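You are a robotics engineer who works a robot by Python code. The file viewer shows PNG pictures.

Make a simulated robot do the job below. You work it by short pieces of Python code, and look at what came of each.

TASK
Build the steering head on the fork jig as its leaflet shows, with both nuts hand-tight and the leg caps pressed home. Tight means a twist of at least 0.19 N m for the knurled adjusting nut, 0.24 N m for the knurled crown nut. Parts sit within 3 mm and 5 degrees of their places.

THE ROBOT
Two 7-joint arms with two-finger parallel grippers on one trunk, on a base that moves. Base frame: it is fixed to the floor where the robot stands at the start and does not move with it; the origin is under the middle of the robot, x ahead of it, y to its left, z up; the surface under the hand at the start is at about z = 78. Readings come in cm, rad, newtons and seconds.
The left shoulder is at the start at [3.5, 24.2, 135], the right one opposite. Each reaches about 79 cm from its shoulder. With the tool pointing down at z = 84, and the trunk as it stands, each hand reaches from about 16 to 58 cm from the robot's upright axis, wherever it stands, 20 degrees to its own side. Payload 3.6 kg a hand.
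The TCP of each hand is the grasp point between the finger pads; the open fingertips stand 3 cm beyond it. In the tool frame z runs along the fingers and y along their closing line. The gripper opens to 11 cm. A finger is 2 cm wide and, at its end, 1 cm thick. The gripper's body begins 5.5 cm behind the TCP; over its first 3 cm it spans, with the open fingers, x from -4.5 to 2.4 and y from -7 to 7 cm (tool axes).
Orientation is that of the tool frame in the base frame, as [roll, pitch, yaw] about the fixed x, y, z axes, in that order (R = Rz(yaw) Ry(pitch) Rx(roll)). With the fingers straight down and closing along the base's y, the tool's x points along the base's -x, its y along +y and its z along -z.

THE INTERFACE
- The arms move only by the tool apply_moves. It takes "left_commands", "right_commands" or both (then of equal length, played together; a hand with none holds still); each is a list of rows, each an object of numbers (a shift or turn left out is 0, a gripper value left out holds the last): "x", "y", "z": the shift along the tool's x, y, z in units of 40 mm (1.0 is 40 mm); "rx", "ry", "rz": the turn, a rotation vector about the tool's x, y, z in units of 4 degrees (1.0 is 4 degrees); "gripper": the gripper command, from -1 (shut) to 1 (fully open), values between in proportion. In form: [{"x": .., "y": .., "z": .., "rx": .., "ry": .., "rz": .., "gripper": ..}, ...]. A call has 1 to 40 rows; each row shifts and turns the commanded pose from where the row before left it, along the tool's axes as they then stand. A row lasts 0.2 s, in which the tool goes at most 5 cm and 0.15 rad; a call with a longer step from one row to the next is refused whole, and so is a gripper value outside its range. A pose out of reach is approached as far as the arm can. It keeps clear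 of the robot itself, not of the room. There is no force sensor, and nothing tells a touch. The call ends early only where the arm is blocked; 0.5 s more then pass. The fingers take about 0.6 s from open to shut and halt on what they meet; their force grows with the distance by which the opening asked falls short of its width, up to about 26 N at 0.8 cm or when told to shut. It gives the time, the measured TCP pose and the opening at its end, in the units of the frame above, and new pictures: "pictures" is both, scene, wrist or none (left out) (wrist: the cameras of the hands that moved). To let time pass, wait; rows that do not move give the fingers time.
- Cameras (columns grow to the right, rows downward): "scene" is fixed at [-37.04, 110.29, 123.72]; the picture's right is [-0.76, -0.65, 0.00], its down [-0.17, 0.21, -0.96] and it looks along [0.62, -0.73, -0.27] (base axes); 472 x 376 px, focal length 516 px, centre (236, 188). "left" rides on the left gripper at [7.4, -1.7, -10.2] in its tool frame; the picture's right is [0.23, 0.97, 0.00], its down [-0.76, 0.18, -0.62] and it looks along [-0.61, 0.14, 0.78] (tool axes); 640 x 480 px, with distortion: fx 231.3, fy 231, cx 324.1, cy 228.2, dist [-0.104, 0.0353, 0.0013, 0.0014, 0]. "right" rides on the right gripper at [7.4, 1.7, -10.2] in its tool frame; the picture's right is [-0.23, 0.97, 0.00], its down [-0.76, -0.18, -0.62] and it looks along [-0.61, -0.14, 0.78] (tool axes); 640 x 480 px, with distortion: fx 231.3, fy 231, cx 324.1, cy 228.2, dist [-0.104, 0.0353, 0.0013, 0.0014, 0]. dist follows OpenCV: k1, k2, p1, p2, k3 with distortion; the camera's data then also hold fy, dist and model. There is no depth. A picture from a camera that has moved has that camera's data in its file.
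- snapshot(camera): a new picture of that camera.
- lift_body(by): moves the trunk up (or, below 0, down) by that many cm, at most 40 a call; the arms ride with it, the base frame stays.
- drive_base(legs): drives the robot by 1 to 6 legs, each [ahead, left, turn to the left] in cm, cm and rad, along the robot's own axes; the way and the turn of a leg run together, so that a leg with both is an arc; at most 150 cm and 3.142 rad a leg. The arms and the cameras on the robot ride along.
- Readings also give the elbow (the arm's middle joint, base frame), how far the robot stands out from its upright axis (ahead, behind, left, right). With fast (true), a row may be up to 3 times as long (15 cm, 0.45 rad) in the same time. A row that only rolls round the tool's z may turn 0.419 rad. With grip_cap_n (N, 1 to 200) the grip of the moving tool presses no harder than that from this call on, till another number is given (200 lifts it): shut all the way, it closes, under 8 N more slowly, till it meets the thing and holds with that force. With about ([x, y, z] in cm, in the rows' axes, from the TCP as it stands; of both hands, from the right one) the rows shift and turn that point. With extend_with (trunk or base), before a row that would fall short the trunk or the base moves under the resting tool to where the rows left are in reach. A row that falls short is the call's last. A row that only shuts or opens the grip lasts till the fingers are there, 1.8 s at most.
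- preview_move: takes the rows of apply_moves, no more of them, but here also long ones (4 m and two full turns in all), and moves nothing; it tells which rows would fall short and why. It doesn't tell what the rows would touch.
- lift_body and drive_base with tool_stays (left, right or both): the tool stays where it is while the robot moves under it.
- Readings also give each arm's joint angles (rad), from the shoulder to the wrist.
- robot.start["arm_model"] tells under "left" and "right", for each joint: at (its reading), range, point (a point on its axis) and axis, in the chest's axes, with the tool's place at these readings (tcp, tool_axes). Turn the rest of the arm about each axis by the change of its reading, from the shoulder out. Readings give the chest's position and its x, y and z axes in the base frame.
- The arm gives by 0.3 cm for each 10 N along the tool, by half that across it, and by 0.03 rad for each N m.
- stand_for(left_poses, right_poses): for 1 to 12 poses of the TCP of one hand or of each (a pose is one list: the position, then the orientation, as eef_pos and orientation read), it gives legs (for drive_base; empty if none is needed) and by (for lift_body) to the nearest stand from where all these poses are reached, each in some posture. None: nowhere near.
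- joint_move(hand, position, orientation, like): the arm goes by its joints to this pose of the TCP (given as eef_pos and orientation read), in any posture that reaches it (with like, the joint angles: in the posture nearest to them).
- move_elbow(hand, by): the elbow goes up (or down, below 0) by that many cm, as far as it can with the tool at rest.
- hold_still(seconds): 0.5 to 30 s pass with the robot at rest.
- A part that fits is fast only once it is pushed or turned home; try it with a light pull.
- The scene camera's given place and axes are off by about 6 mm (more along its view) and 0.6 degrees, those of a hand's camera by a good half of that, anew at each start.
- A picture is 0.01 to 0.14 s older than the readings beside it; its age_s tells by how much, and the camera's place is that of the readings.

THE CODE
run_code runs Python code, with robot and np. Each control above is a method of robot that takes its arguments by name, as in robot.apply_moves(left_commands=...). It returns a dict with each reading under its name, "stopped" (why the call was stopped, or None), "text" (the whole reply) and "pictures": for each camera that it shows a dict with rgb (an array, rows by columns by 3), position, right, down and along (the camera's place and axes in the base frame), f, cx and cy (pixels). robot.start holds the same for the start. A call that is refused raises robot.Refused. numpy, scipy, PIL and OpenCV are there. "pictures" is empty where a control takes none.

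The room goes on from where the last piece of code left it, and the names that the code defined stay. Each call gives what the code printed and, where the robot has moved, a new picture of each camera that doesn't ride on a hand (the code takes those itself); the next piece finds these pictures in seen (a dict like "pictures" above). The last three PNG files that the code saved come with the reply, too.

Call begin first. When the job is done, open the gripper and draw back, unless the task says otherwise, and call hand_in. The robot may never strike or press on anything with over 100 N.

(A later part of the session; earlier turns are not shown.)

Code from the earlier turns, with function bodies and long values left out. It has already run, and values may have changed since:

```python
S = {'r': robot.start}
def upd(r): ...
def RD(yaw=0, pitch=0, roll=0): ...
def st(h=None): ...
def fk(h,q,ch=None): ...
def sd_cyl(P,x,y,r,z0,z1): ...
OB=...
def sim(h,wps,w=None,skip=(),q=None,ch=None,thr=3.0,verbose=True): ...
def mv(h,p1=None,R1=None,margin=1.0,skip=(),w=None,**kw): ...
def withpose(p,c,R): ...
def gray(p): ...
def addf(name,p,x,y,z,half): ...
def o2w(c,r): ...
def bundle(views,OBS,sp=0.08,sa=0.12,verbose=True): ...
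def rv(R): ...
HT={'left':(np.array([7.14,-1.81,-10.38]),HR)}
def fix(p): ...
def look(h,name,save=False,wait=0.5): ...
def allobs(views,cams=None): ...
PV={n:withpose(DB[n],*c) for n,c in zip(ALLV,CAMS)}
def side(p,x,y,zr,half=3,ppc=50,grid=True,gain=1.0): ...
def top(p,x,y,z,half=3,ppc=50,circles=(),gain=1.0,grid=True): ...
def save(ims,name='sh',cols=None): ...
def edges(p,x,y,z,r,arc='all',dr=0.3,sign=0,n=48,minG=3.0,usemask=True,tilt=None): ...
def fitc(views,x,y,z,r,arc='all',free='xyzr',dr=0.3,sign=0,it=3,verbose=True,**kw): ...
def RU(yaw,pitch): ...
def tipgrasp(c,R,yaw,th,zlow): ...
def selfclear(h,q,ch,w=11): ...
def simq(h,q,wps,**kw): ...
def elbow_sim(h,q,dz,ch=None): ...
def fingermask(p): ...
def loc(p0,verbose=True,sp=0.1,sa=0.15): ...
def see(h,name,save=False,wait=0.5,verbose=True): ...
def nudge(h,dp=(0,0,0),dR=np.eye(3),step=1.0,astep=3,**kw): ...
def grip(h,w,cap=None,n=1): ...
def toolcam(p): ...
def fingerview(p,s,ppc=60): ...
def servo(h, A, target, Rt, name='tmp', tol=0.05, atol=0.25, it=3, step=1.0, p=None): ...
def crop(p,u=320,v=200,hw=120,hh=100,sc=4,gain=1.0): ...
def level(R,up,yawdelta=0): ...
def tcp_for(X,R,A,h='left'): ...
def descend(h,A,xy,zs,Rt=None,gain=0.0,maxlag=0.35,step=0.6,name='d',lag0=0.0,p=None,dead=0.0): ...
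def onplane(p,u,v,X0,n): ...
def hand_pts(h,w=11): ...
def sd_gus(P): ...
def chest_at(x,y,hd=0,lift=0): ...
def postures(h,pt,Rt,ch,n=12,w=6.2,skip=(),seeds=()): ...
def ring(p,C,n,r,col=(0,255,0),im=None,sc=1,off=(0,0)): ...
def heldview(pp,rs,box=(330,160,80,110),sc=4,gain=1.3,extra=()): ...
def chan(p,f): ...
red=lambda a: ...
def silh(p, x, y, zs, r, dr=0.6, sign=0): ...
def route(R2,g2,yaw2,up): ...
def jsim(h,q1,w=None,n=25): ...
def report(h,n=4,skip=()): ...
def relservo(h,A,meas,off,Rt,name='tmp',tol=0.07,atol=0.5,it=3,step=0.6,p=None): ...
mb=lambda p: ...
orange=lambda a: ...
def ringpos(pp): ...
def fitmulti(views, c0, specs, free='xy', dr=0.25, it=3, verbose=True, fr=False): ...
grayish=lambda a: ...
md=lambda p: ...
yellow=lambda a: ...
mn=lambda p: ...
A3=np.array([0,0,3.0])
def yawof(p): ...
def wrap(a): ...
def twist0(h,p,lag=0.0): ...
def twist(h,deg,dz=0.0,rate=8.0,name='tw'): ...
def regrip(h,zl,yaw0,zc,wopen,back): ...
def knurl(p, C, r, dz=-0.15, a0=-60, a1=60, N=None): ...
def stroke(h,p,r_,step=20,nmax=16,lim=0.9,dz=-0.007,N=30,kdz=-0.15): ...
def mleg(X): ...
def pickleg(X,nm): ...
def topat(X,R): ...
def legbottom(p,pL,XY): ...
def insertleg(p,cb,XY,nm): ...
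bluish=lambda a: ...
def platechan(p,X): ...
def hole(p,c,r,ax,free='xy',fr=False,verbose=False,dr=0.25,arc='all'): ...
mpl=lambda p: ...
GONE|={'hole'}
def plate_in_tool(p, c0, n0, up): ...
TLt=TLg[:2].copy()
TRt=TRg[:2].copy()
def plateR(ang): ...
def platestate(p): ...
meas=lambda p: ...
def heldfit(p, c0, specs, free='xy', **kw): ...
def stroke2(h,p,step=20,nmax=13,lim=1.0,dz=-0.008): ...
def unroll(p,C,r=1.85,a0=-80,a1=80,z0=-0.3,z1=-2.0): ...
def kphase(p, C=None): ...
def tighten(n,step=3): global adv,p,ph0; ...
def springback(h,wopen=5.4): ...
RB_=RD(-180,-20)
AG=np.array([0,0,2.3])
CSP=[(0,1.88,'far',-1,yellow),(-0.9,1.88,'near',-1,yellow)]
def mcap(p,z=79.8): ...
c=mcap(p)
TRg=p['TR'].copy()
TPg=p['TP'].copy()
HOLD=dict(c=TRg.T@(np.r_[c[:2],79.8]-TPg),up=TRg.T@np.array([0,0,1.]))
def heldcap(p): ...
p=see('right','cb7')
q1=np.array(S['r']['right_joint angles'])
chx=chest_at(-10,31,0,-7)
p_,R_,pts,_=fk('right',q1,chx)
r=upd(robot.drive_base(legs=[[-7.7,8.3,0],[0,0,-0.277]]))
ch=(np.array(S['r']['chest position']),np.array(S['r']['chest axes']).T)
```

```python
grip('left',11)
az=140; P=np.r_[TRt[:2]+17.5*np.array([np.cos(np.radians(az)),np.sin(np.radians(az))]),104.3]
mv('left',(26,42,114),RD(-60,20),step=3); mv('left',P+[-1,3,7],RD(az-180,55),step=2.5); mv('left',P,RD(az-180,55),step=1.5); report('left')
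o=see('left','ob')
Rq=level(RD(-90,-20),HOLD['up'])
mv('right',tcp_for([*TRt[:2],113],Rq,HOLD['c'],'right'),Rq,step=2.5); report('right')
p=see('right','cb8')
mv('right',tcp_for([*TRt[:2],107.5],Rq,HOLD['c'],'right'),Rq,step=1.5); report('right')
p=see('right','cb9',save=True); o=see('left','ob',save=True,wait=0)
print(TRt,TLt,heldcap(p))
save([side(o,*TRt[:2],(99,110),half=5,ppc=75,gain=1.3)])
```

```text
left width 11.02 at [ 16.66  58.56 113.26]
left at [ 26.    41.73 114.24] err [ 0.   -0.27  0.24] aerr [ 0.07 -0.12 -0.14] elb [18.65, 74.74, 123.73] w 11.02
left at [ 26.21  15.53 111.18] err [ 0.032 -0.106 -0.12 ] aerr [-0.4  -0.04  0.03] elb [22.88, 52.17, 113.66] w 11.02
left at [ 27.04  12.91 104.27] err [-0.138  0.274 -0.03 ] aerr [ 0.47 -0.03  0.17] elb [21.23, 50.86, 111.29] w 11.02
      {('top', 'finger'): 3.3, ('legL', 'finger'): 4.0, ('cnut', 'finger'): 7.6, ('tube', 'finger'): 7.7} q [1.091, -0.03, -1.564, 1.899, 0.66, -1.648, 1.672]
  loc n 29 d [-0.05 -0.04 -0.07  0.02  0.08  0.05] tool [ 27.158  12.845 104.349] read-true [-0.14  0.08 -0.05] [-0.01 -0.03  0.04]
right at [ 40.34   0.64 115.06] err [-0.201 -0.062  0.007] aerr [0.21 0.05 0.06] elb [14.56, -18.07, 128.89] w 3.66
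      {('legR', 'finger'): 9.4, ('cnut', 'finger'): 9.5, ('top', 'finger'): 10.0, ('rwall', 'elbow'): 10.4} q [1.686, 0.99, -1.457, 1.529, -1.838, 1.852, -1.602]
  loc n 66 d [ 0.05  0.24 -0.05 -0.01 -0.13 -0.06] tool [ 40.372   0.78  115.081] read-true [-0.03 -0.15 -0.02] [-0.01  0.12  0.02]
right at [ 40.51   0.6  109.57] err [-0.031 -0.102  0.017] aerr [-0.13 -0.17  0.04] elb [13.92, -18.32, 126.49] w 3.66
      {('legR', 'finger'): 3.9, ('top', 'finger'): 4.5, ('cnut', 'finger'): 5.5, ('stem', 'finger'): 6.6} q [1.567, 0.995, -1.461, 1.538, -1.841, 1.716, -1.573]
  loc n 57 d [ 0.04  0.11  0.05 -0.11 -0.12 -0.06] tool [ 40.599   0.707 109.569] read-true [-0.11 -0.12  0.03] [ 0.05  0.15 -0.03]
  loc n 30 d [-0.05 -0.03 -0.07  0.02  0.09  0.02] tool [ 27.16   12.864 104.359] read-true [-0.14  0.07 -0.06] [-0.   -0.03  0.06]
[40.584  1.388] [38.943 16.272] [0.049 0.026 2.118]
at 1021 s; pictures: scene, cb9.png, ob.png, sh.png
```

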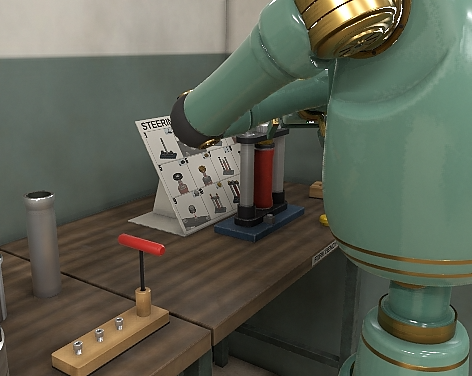

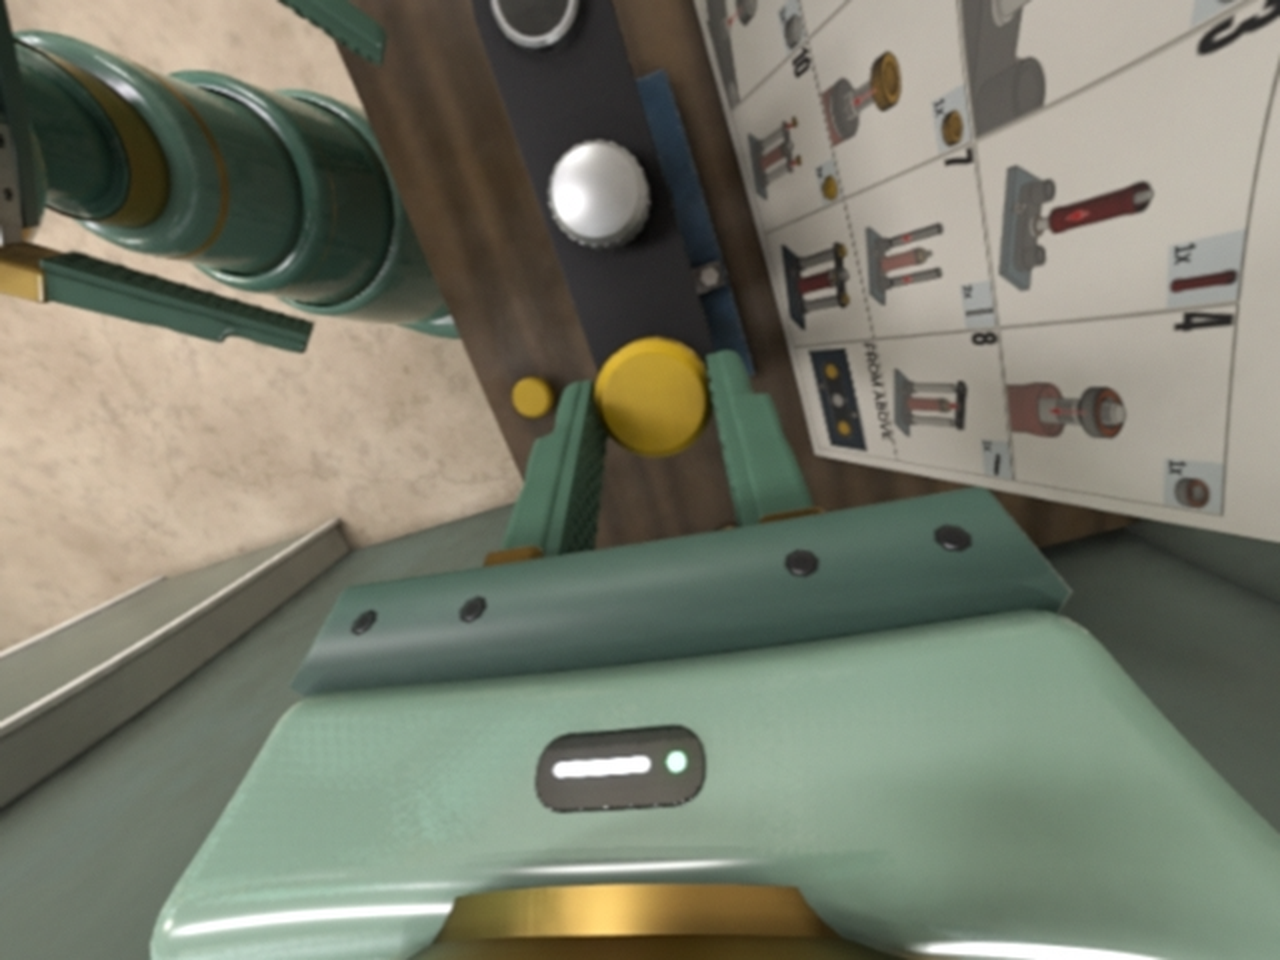

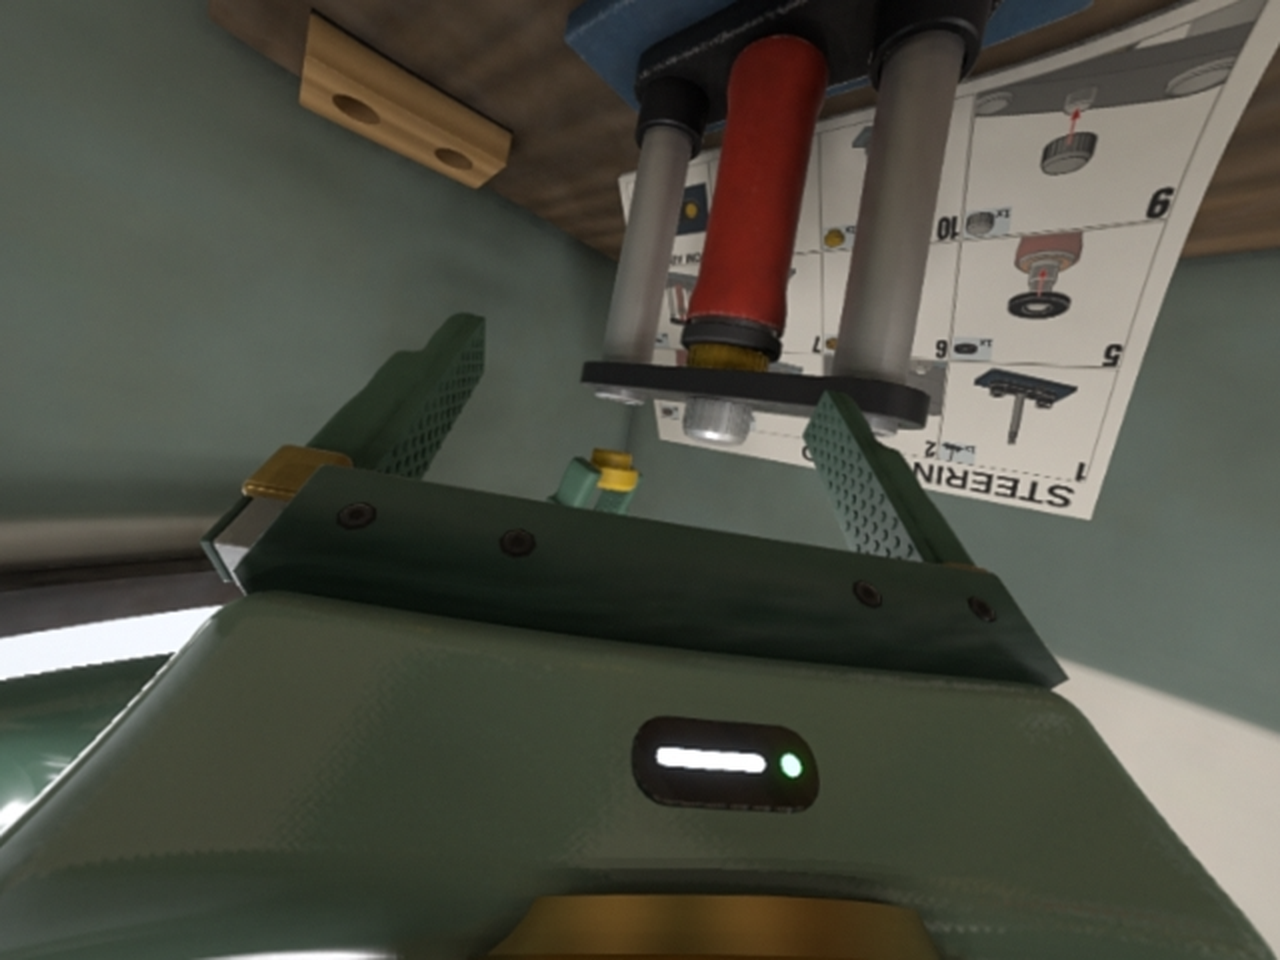

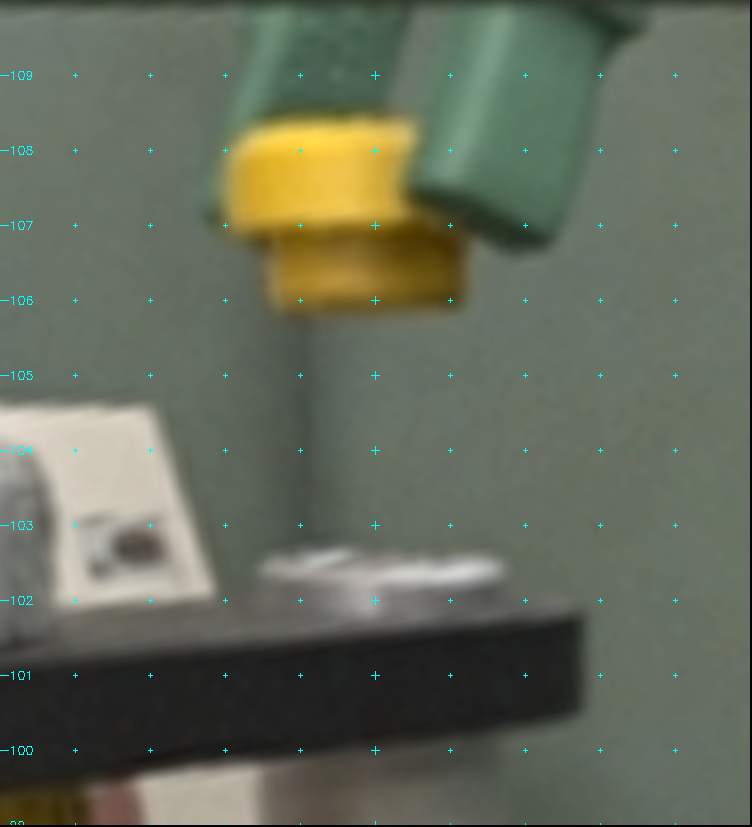

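```python
nudge('right',(0,-4.5,1),step=1.5); p=see('right','cb10')
LSP=[(0,1.33,'all',1,None)]
ims=[]
for nm,T in (('cb10',TRt),('top1',TRt),('cn6',TRt),('top1',TLt),('cn6',TLt),('cb9',TLt)):
    pp=PV[nm]
    try:
        c=fitmulti([pp],(*T[:2],102.45),[(0,1.33,'all',1,None),(0,1.6,'far',-1,None)],fr=True,dr=0.2,verbose=False); print(nm,c.round(3))
    except Exception as e: print(nm,'fail')
    ims.append(top(pp,*T[:2],102.45,half=2.6,ppc=80,circles=(1.3,1.625),gain=1.2))
save(ims,cols=3)
```

```text
loc n 48 d [ 0.12  0.29  0.08 -0.06 -0.08 -0.12] tool [ 40.542  -3.741 110.483] read-true [-0.02 -0.11  0.11] [ 0.02  0.18 -0.06]
cb10 [ 40.512   1.383 102.45    1.34    1.612]
top1 [ 40.584   1.354 102.45    1.348   1.629]
cn6 [ 40.586   1.393 102.45    1.373   1.643]
top1 [ 39.088  16.355 102.45    1.341   1.652]
cn6 [ 38.938  16.396 102.45    1.355   1.603]
cb9 [ 39.018  16.328 102.45    1.351   1.606]
at 1022 s; pictures: scene, sh.png
```

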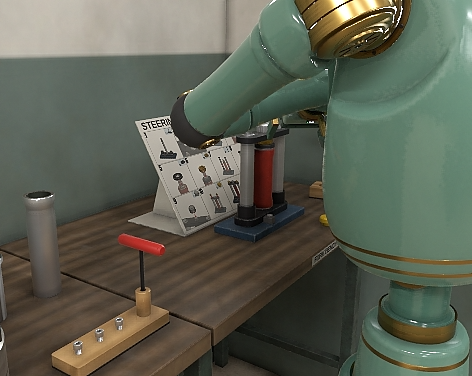

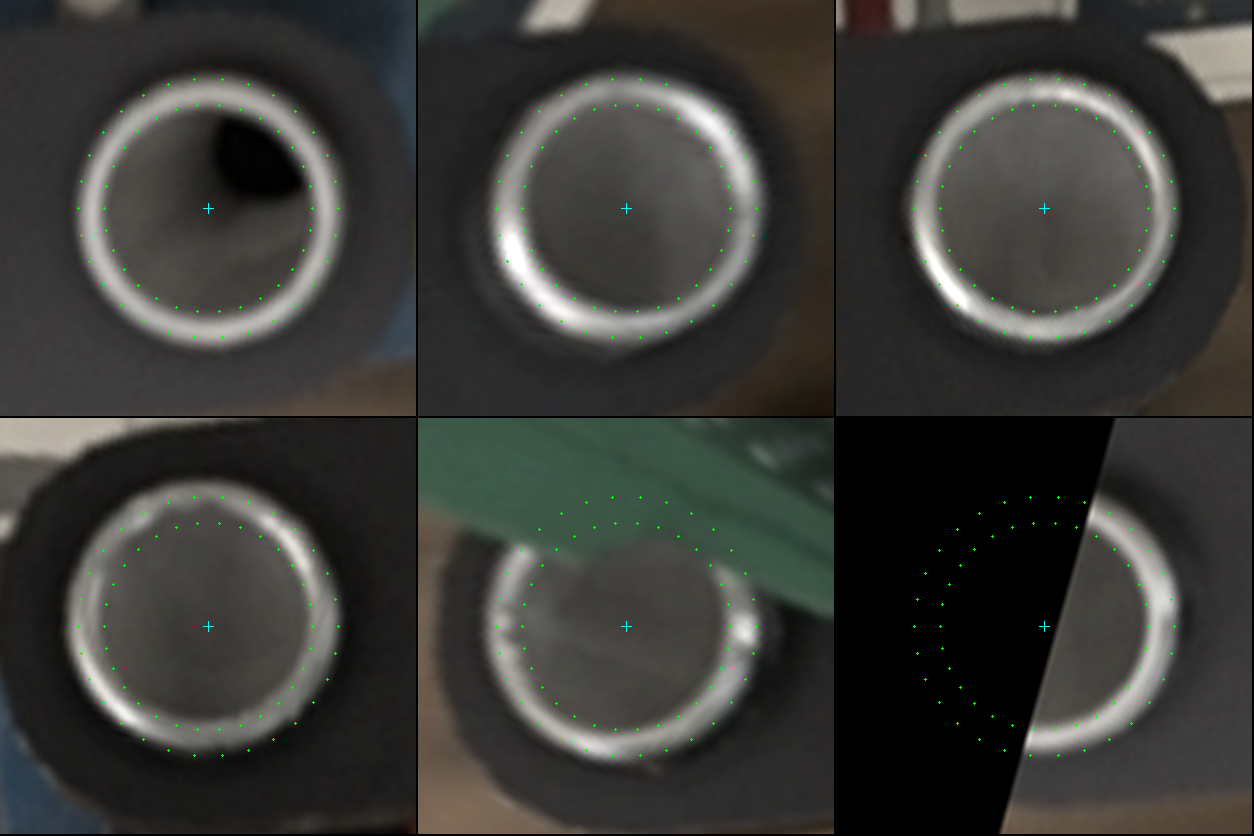

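```python
TRt=np.array([40.53,1.37]); TLt=np.array([39.05,16.34])
HOLD['c']=np.array([0.02,0.0,2.1])
p=servo('right',HOLD['c'],[*TRt,106.5],Rq,name='cb11',it=1,step=1.5,p=p)
p=servo('right',HOLD['c'],[*TRt,104.8],Rq,name='cb11',it=3,step=0.6,tol=0.05,atol=0.35,p=p)
o=see('left','ob',wait=0)
print(silh(chan(o,yellow),*TRt,[103.3,103.5,103.7],1.3,dr=0.4,sign=-1))
print(silh(o,*TRt,[102.3],1.63,dr=0.4,sign=-1))
save([side(o,*TRt,(100,107),half=3.5,ppc=110,gain=1.3),heldview(p,[(HOLD['c'],1.88)],box=(330,190,65,65),sc=6,gain=1.1)])
```

```text
servo 0 n 48 err [-0.03  4.37 -2.02] ang [ 0.15  0.35 -0.09]
  servo 1 n 53 err [ 0.03  0.   -0.07] ang [-0.12 -0.06 -0.09]
  servo 0 n 53 err [ 0.03  0.   -1.77] ang [-0.12 -0.06 -0.09]
  servo 1 n 50 err [-0.01 -0.05 -0.02] ang [ 0.11 -0.03  0.27]
  servo 2 n 50 err [-0.01 -0.05 -0.02] ang [ 0.12 -0.02  0.27]
  servo 3 n 50 err [0.01 0.04 0.04] ang [ 0.1  -0.05 -0.25]
  loc n 30 d [-0.05 -0.02 -0.07  0.02  0.08  0.03] tool [ 27.157  12.862 104.355] read-true [-0.14  0.07 -0.05] [-0.01 -0.02  0.06]
(array([[103.3 ,  -0.02,   1.24],
       [103.5 ,   0.  ,   1.22],
       [103.7 ,  -0.01,   1.21]]), array([-0.6, -0.8,  0. ]))
(array([[102.3 ,  -0.03,   1.56]]), array([-0.6, -0.8,  0. ]))
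at 1027 s; pictures: scene, sh.png
```

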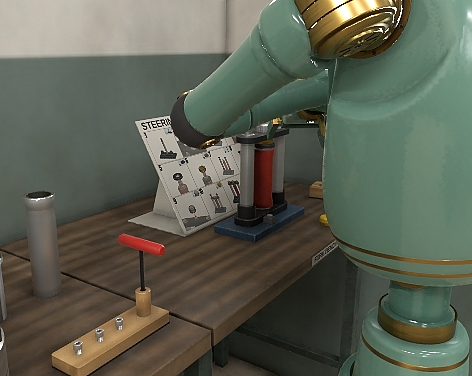

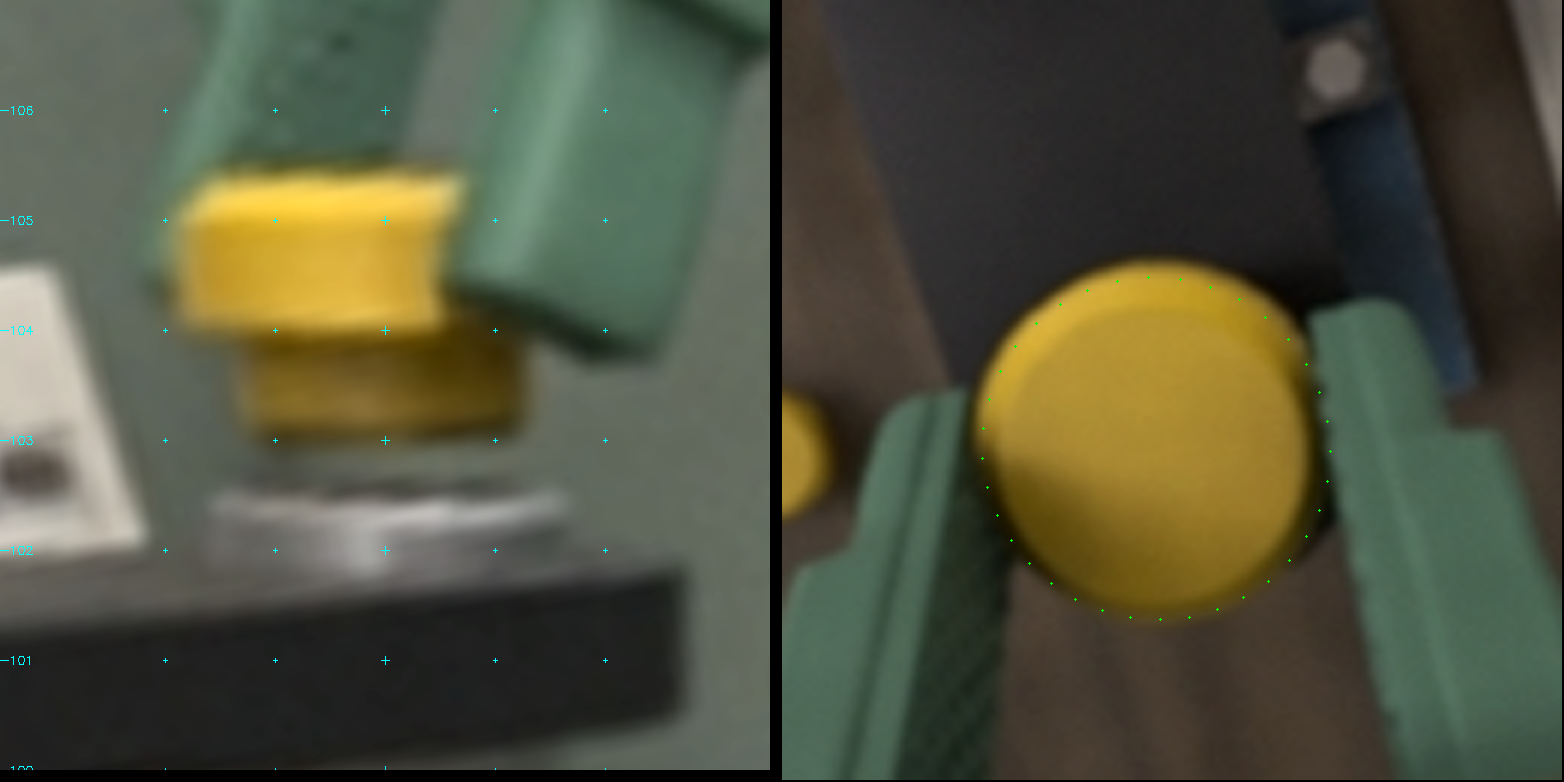

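```python
p,lag=descend('right',HOLD['c'],TRt,[104.4,104.15,103.95,103.75,103.55,103.35,103.15,102.95],Rq,p=p,step=0.3,maxlag=0.3,name='cb12')
o=see('left','ob',wait=0); print(heldcap(p))
save([side(o,*TRt,(100,107),half=3.5,ppc=110,gain=1.3),heldview(p,[(HOLD['c'],1.88)],box=(330,190,65,65),sc=6,gain=1.1)])
```

```text
z 104.40 lag -0.03 xy err [0.03 0.01] n 49 w 3.61 [-0.1   0.1   0.24]
  z 104.15 lag -0.04 xy err [-0.09 -0.06] n 46 w 3.61 [-0.09  0.06  0.25]
  z 103.95 lag 0.00 xy err [-0.03 -0.07] n 46 w 3.61 [-0.1   0.08  0.25]
  z 103.75 lag -0.04 xy err [-0.04  0.  ] n 46 w 3.61 [-0.13  0.06  0.23]
  z 103.55 lag -0.01 xy err [ 0.01 -0.02] n 46 w 3.61 [-0.12  0.09  0.24]
  z 103.35 lag 0.00 xy err [0.02 0.01] n 46 w 3.61 [-0.15  0.09  0.22]
  z 103.15 lag 0.13 xy err [ 0.02 -0.02] n 46 w 3.61 [-0.04  0.03  0.24]
  z 102.95 lag 0.33 xy err [ 0.02 -0.03] n 46 w 3.6 [0.02 0.02 0.24]
  -> lagging, stop
  loc n 29 d [-0.08 -0.06 -0.03  0.09 -0.03  0.01] tool [ 27.107  12.893 104.397] read-true [-0.13  0.13 -0.06] [ 0.02 -0.03  0.05]
[0.008 0.039 2.096]
at 1036 s; pictures: scene, sh.png
```

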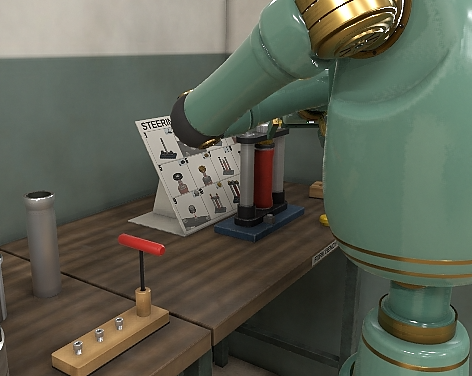

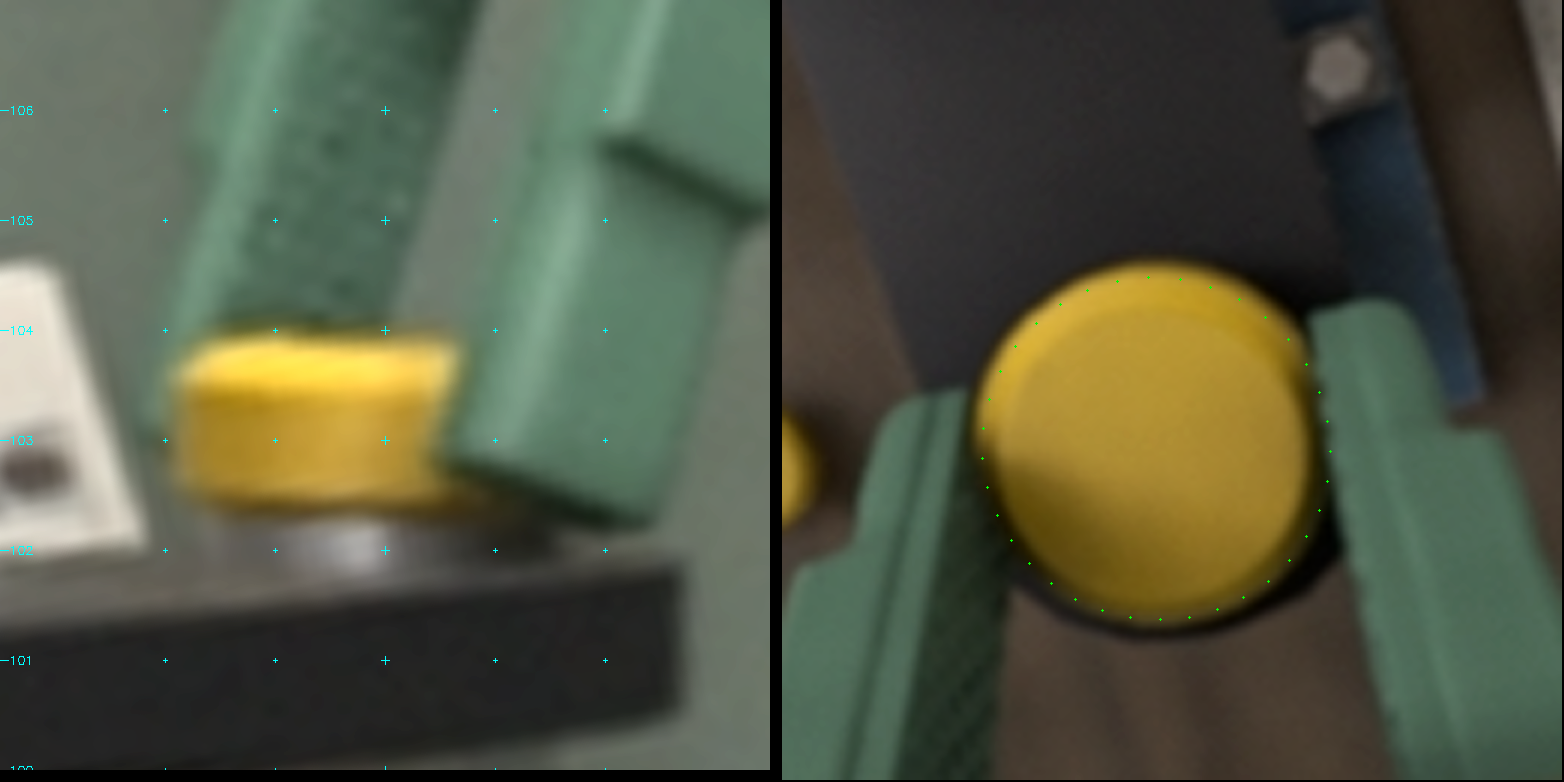

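```python
ZC={'z':102.95}
def zsteps(h,zs,name='zs',A=None):
    A=HOLD['c'] if A is None else A
    for z in zs:
        r=nudge(h,(0,0,z-ZC['z']),step=0.2); ZC['z']=z
        p=see(h,name,verbose=False); cur=p['TP']+p['TR']@A
        print('  cmd %.2f at %.2f lag %.2f (%.0f N)'%(z,cur[2],cur[2]-z,(cur[2]-z)/0.03),'xy',cur[:2].round(2),'n',p['nf'],'w',p['w'],r['stopped'])
        if r['stopped']: break
    return p
p=zsteps('right',[103.25,103.37,103.47])
o=see('left','ob',wait=0); print(heldcap(p))
save([side(o,*TRt,(100,107),half=3.5,ppc=110,gain=1.3),heldview(p,[(HOLD['c'],1.88)],box=(330,190,65,65),sc=6,gain=1.1)])
```

```text
cmd 103.25 at 103.28 lag 0.03 (1 N) xy [40.55  1.37] n 46 w 3.6 None
  cmd 103.37 at 103.29 lag -0.08 (-3 N) xy [40.54  1.4 ] n 46 w 3.6 None
  cmd 103.47 at 103.29 lag -0.18 (-6 N) xy [40.56  1.38] n 46 w 3.6 None
  loc n 29 d [-0.13 -0.09 -0.03 -0.07 -0.03  0.09] tool [ 27.173  12.855 104.362] read-true [-0.18  0.13 -0.04] [-0.01 -0.03  0.07]
[0.004 0.07  2.094]
at 1039 s; pictures: scene, sh.png
```

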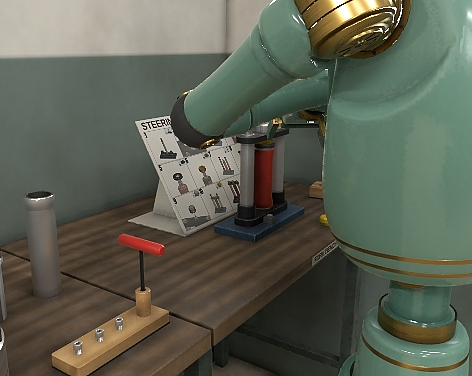

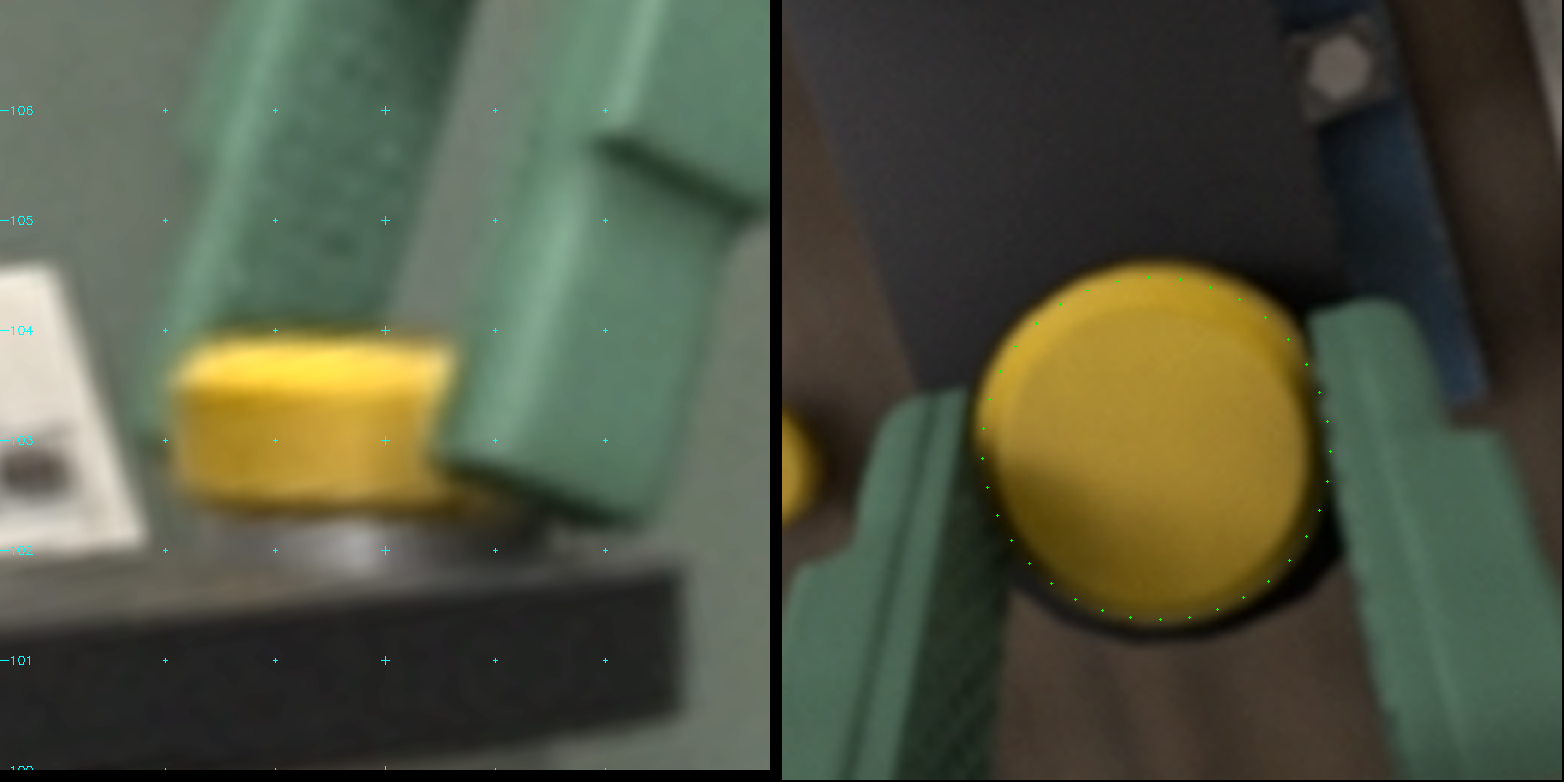

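```python
p=zsteps('right',[103.1,102.8,103.25])
grip('right',5.6,n=2); nudge('right',(0,0,4),step=1.0)
OB['capR']=lambda P:sd_cyl(P,*TRt,1.9,102.4,103.85)
o1=see('left','ob30',wait=0)
Rv=RD(-90,0); mv('right',(*TRt,109.5),Rv,step=1.5); grip('right',0.8,n=2)
p=servo('right',A3,[*TRt,104.6],Rv,name='pr1',it=2,step=0.8,tol=0.1,atol=0.5)
ZC['z']=(p['TP']+p['TR']@A3)[2]
p=zsteps('right',[104.0,103.7,103.4,103.1],A=A3)
o=see('left','ob',wait=0)
save([side(o1,*TRt,(100,107),half=3.5,ppc=110,gain=1.3),side(o,*TRt,(100,107),half=3.5,ppc=110,gain=1.3)])
```

```text
cmd 103.10 at 103.27 lag 0.17 (6 N) xy [40.55  1.32] n 46 w 3.6 None
  cmd 102.80 at 103.27 lag 0.47 (16 N) xy [40.56  1.33] n 46 w 3.6 None
  cmd 103.25 at 103.28 lag 0.03 (1 N) xy [40.58  1.36] n 46 w 3.6 None
right width 5.64 at [ 40.63   0.5  105.22]
  loc n 28 d [-0.18 -0.04 -0.09  0.04  0.03  0.09] tool [ 27.196  12.793 104.399] read-true [-0.2  -0.03 -0.15] [-0.   -0.    0.02]
right at [ 40.63   1.32 109.35] err [ 0.1  -0.05 -0.15] aerr [-0.   -0.15 -0.33] elb [17.13, -15.89, 128.95] w 5.64
right width 0.81 at [ 40.59   1.35 109.31]
  servo 0 n 41 err [-0.05 -0.   -1.65] ang [-0.07  0.22  0.24]
  servo 1 n 40 err [-0.03  0.05 -0.07] ang [-0.09  0.19 -0.27]
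  cmd 104.00 at 103.90 lag -0.10 (-3 N) xy [40.53  1.39] n 38 w 0.81 None
  cmd 103.70 at 103.70 lag -0.00 (-0 N) xy [40.47  1.4 ] n 37 w 0.81 None
  cmd 103.40 at 103.70 lag 0.30 (10 N) xy [40.47  1.36] n 37 w 0.8 None
  cmd 103.10 at 103.69 lag 0.59 (20 N) xy [40.46  1.37] n 38 w 0.8 None
  loc n 28 d [-0.14 -0.04 -0.07 -0.09 -0.01  0.11] tool [ 27.111  12.829 104.411] read-true [-0.15  0.11 -0.1 ] [ 0.    0.06 -0.01]
at 1053 s; pictures: scene, sh.png
```

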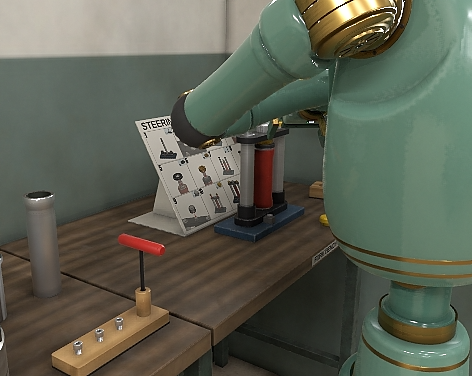

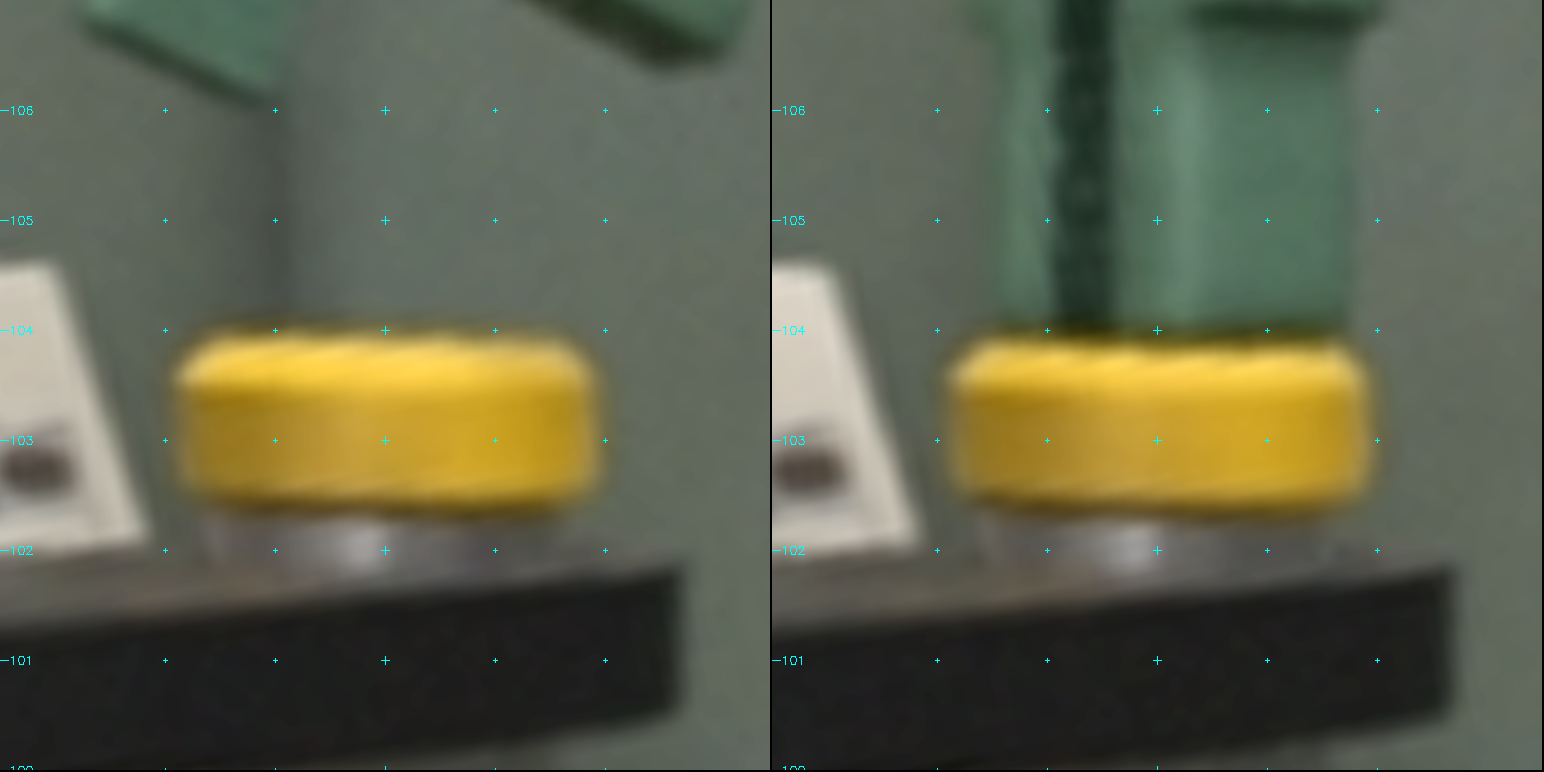

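```python
p=zsteps('right',[102.8],A=A3)
nudge('right',(0,0,7),step=1.0); grip('right',5.6)
mv('left',(26,16,111),RD(-40,55),step=2); mv('left',(27,38,112),RD(-70,45),step=3)
CA=np.array([26.34,-1.03]); del OB['capA']
for yaw,pt in ((-90,0),(-120,0),(-150,0),(-180,0),(-180,-10),(-60,0),(-30,0)):
    R=RD(yaw,pt); P=np.r_[CA,79.45]-R@AG
    q,e,b=sim('right',[((30,-2,112),R),(P+[0,0,12],R),(P,R)],verbose=False,skip=('table',))
    q2,e2,b2=sim('right',[(P+[0,0,12],R),((28,-1,112),R),(np.r_[TLt,112],R),(np.r_[TLt,105.6],R)],q=q,verbose=False,skip=('table','legL','top'))
    print(yaw,pt,'e %.2f %.2f'%(e,e2),q.round(2),{k:round(float(v),1) for k,v in sorted(b.items(),key=lambda kv:kv[1])[:3]},{k:round(float(v),1) for k,v in sorted(b2.items(),key=lambda kv:kv[1])[:2]})
```

```text
cmd 102.80 at 103.69 lag 0.89 (30 N) xy [40.47  1.39] n 38 w 0.8 None
right width 5.65 at [ 40.41   1.23 112.79]
left at [ 26.1   15.95 110.73] err [ 0.1  -0.05 -0.27] aerr [-0.31  0.18 -0.24] elb [22.3, 52.38, 113.5] w 11.02
left at [ 27.03  38.04 112.34] err [0.03 0.04 0.34] aerr [ 0.07 -0.3   0.14] elb [14.46, 78.46, 121.28] w 11.02
-90 0 e 0.00 0.00 [ 1.11  1.02 -1.8   1.8  -2.39  1.17 -0.93] {('jig', 'finger'): 4.5, ('top', 'body'): 5.5, ('capR', 'finger'): 5.5} {('cnut', 'finger'): 4.7, ('jig', 'finger'): 4.8}
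-120 0 e 0.00 0.00 [ 1.06  1.02 -1.73  1.8  -2.41  1.2  -0.43] {('top', 'cam'): 2.8, ('tube', 'cam'): 3.0, ('cnut', 'cam'): 3.9} {('tube', 'cam'): 3.0, ('cnut', 'finger'): 3.3}
-150 0 e 0.02 0.00 [ 1.    1.03 -1.66  1.8  -2.43  1.23  0.06] {('top', 'cam'): 0.8, ('capR', 'cam'): 1.5, ('legR', 'cam'): 1.8} {('capR', 'cam'): 1.5, ('legR', 'cam'): 1.8}
-180 0 e 0.01 0.00 [ 0.94  1.03 -1.58  1.8  -2.46  1.27  0.55] {('top', 'cam'): 1.4, ('capR', 'cam'): 2.8, ('legR', 'cam'): 3.1} {('cnut', 'finger'): 1.8, ('stem', 'finger'): 2.4}
-180 -10 e 0.01 0.00 [ 0.91  1.09 -1.62  1.91 -2.67  1.13  0.78] {('top', 'cam'): 3.8, ('capR', 'cam'): 5.0, ('legR', 'cam'): 5.3} {('cnut', 'finger'): 1.8, ('stem', 'finger'): 2.4}
-60 0 e 0.00 0.00 [ 1.16  1.01 -1.86  1.8  -2.37  1.14 -1.43] {('top', 'body'): 4.4, ('jig', 'finger'): 4.7, ('capR', 'body'): 5.3} {('cnut', 'finger'): 4.0, ('tube', 'finger'): 4.3}
-30 0 e 0.00 0.00 [ 1.2   1.   -1.92  1.8  -2.35  1.11 -1.93] {('top', 'body'): 4.4, ('capR', 'body'): 4.6, ('legR', 'body'): 5.2} {('cnut', 'finger'): 2.4, ('tube', 'finger'): 3.0}
at 1061 s; pictures: scene
```

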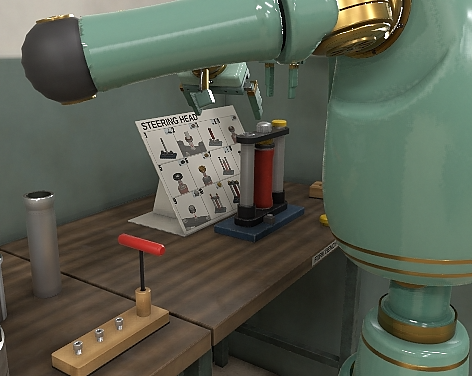

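```python
RA=RD(-85,0); AG=np.array([0,0,2.4]); CAPXY=CA
mv('right',(27,-1.5,111),RA,step=2.5); mv('right',(26.3,-1.1,98),RA,step=2); report('right'); p=see('right','ca0')
GONE.add('capA')
mv('right',(26.3,-1.1,88),RA,step=2); report('right'); p=see('right','ca1')
CSP=[(0,1.88,'far',-1,yellow)]
print(fitmulti([PV['ca0'],PV['ca1']],(*CA,79.9),[(0,1.88,'far',-1,yellow),(-0.9,1.88,'near',-1,yellow)],dr=0.5,fr=True))
ims=[]
for n in ('ca0','ca1'): ims.append(top(PV[n],*CA,80.0,half=3.5,ppc=100,circles=(1.88,),gain=1.3))
save(ims)
```

```text
right at [ 26.87  -1.55 111.15] err [-0.13 -0.05  0.15] aerr [ 0.05  0.1  -0.29] elb [6.74, -22.51, 128.91] w 5.65
right at [26.42 -1.06 97.95] err [ 0.12  0.04 -0.05] aerr [-0.29  0.07  0.23] elb [8.14, -21.86, 125.14] w 5.65
      {('top', 'body'): 6.3, ('capR', 'body'): 6.8, ('legR', 'body'): 7.2, ('top', 'finger'): 7.3} q [1.524, 1.22, -1.794, 2.142, -2.264, 1.566, -1.166]
  loc n 4 d [ 0.05  0.09 -0.1   0.09  0.01 -0.05] tool [26.434 -1.036 97.765] read-true [-0.03 -0.01  0.23] [-0.09  0.05  0.12]
right at [26.17 -1.24 87.99] err [-0.13 -0.14 -0.01] aerr [ 0.   -0.03  0.23] elb [9.73, -20.48, 120.89] w 5.65
      {('top', 'body'): 6.7, ('table', 'finger'): 6.9, ('jig', 'finger'): 7.1, ('tube', 'cam'): 7.3} q [1.29, 1.121, -1.833, 1.969, -2.344, 1.304, -1.059]
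  loc n 0 d [0. 0. 0. 0. 0. 0.] tool [26.339 -1.408 88.057] read-true [-0.18  0.13 -0.06] [-0.02  0.05  0.02]
[26.25  -1.558 79.9    1.895  1.943] n 76 mad 0.025
[26.25  -1.558 79.9    1.895  1.943]
at 1067 s; pictures: scene, sh.png
```

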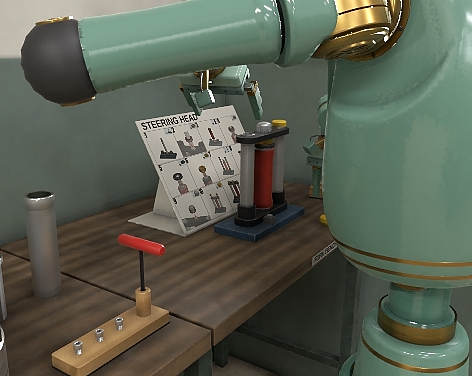

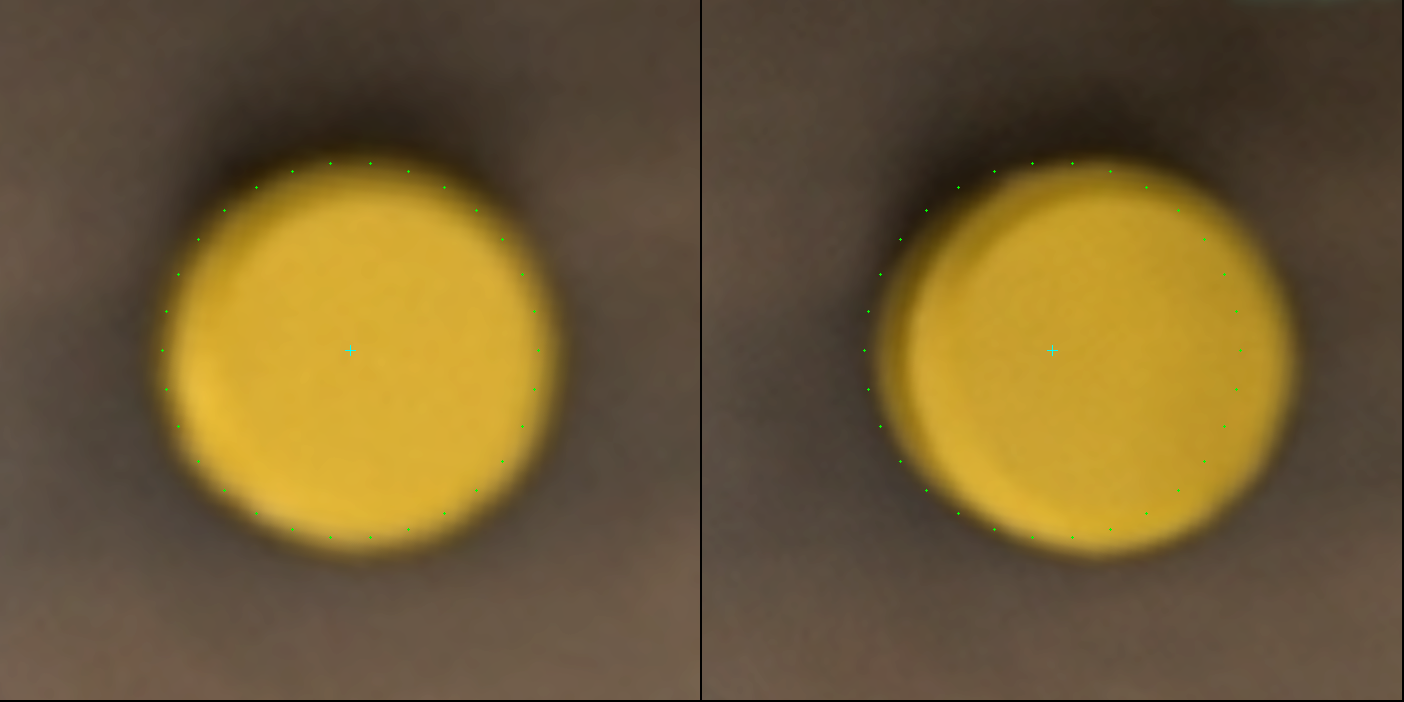

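```python
CSP=[(0,1.9,'far',-1,yellow),(-0.95,1.9,'near',-1,yellow)]; CAPXY=np.array([26.25,-1.45])
def mcap(p,z=79.95):
    c=fitmulti([p],(*CAPXY,z),CSP,dr=0.6,verbose=False); print('      cap',c.round(3)); return np.r_[c[:2],79.45]
p=relservo('right',AG,mcap,(0,0,2.0),RA,name='ca2',tol=0.08,atol=0.5,step=1.2,it=1,p=p); report('right')
p=relservo('right',AG,mcap,(0,0,0.0),RA,name='ca3',tol=0.07,atol=0.5,step=0.6,it=3,p=p); report('right'); print(p['TP'],p['tp'])
save([crop(p,330,185,90,90,5,1.2)])
```

```text
cap [26.245 -1.526 79.95   1.9    1.9  ]
  servo 0 n 0 tgt [26.25 -1.53 81.45] err [-0.1  -0.12 -4.21] ang [-0.02  0.08 -0.21]
      cap [26.292 -1.429 79.95   1.9    1.9  ]
  servo 1 n 0 tgt [26.29 -1.43 81.45] err [ 0.11 -0.01  0.23] ang [-0.11  0.11 -0.32]
      {('table', 'finger'): 2.8, ('jig', 'finger'): 4.9, ('top', 'wrist'): 7.3, ('tube', 'cam'): 7.3} q [1.192, 1.063, -1.84, 1.868, -2.368, 1.199, -1.023]
      cap [26.292 -1.429 79.95   1.9    1.9  ]
  servo 0 n 0 tgt [26.29 -1.43 79.45] err [ 0.11 -0.01 -1.77] ang [-0.11  0.11 -0.32]
      cap [26.275 -1.433 79.95   1.9    1.9  ]
  servo 1 n 0 tgt [26.27 -1.43 79.45] err [-0.01 -0.06 -0.16] ang [-0.01  0.22 -0.17]
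      cap [26.23  -1.413 79.95   1.9    1.9  ]
  servo 2 n 0 tgt [26.23 -1.41 79.45] err [-0.05 -0.05  0.04] ang [-0.11  0.21 -0.18]
      {('table', 'finger'): 0.7, ('jig', 'finger'): 4.6, ('crown', 'finger'): 7.0, ('sock', 'body'): 7.1} q [1.154, 1.031, -1.838, 1.808, -2.37, 1.155, -1.014]
[26.268 -1.372 81.814] [26.24 -1.35 81.81]
at 1071 s; pictures: scene, sh.png
```

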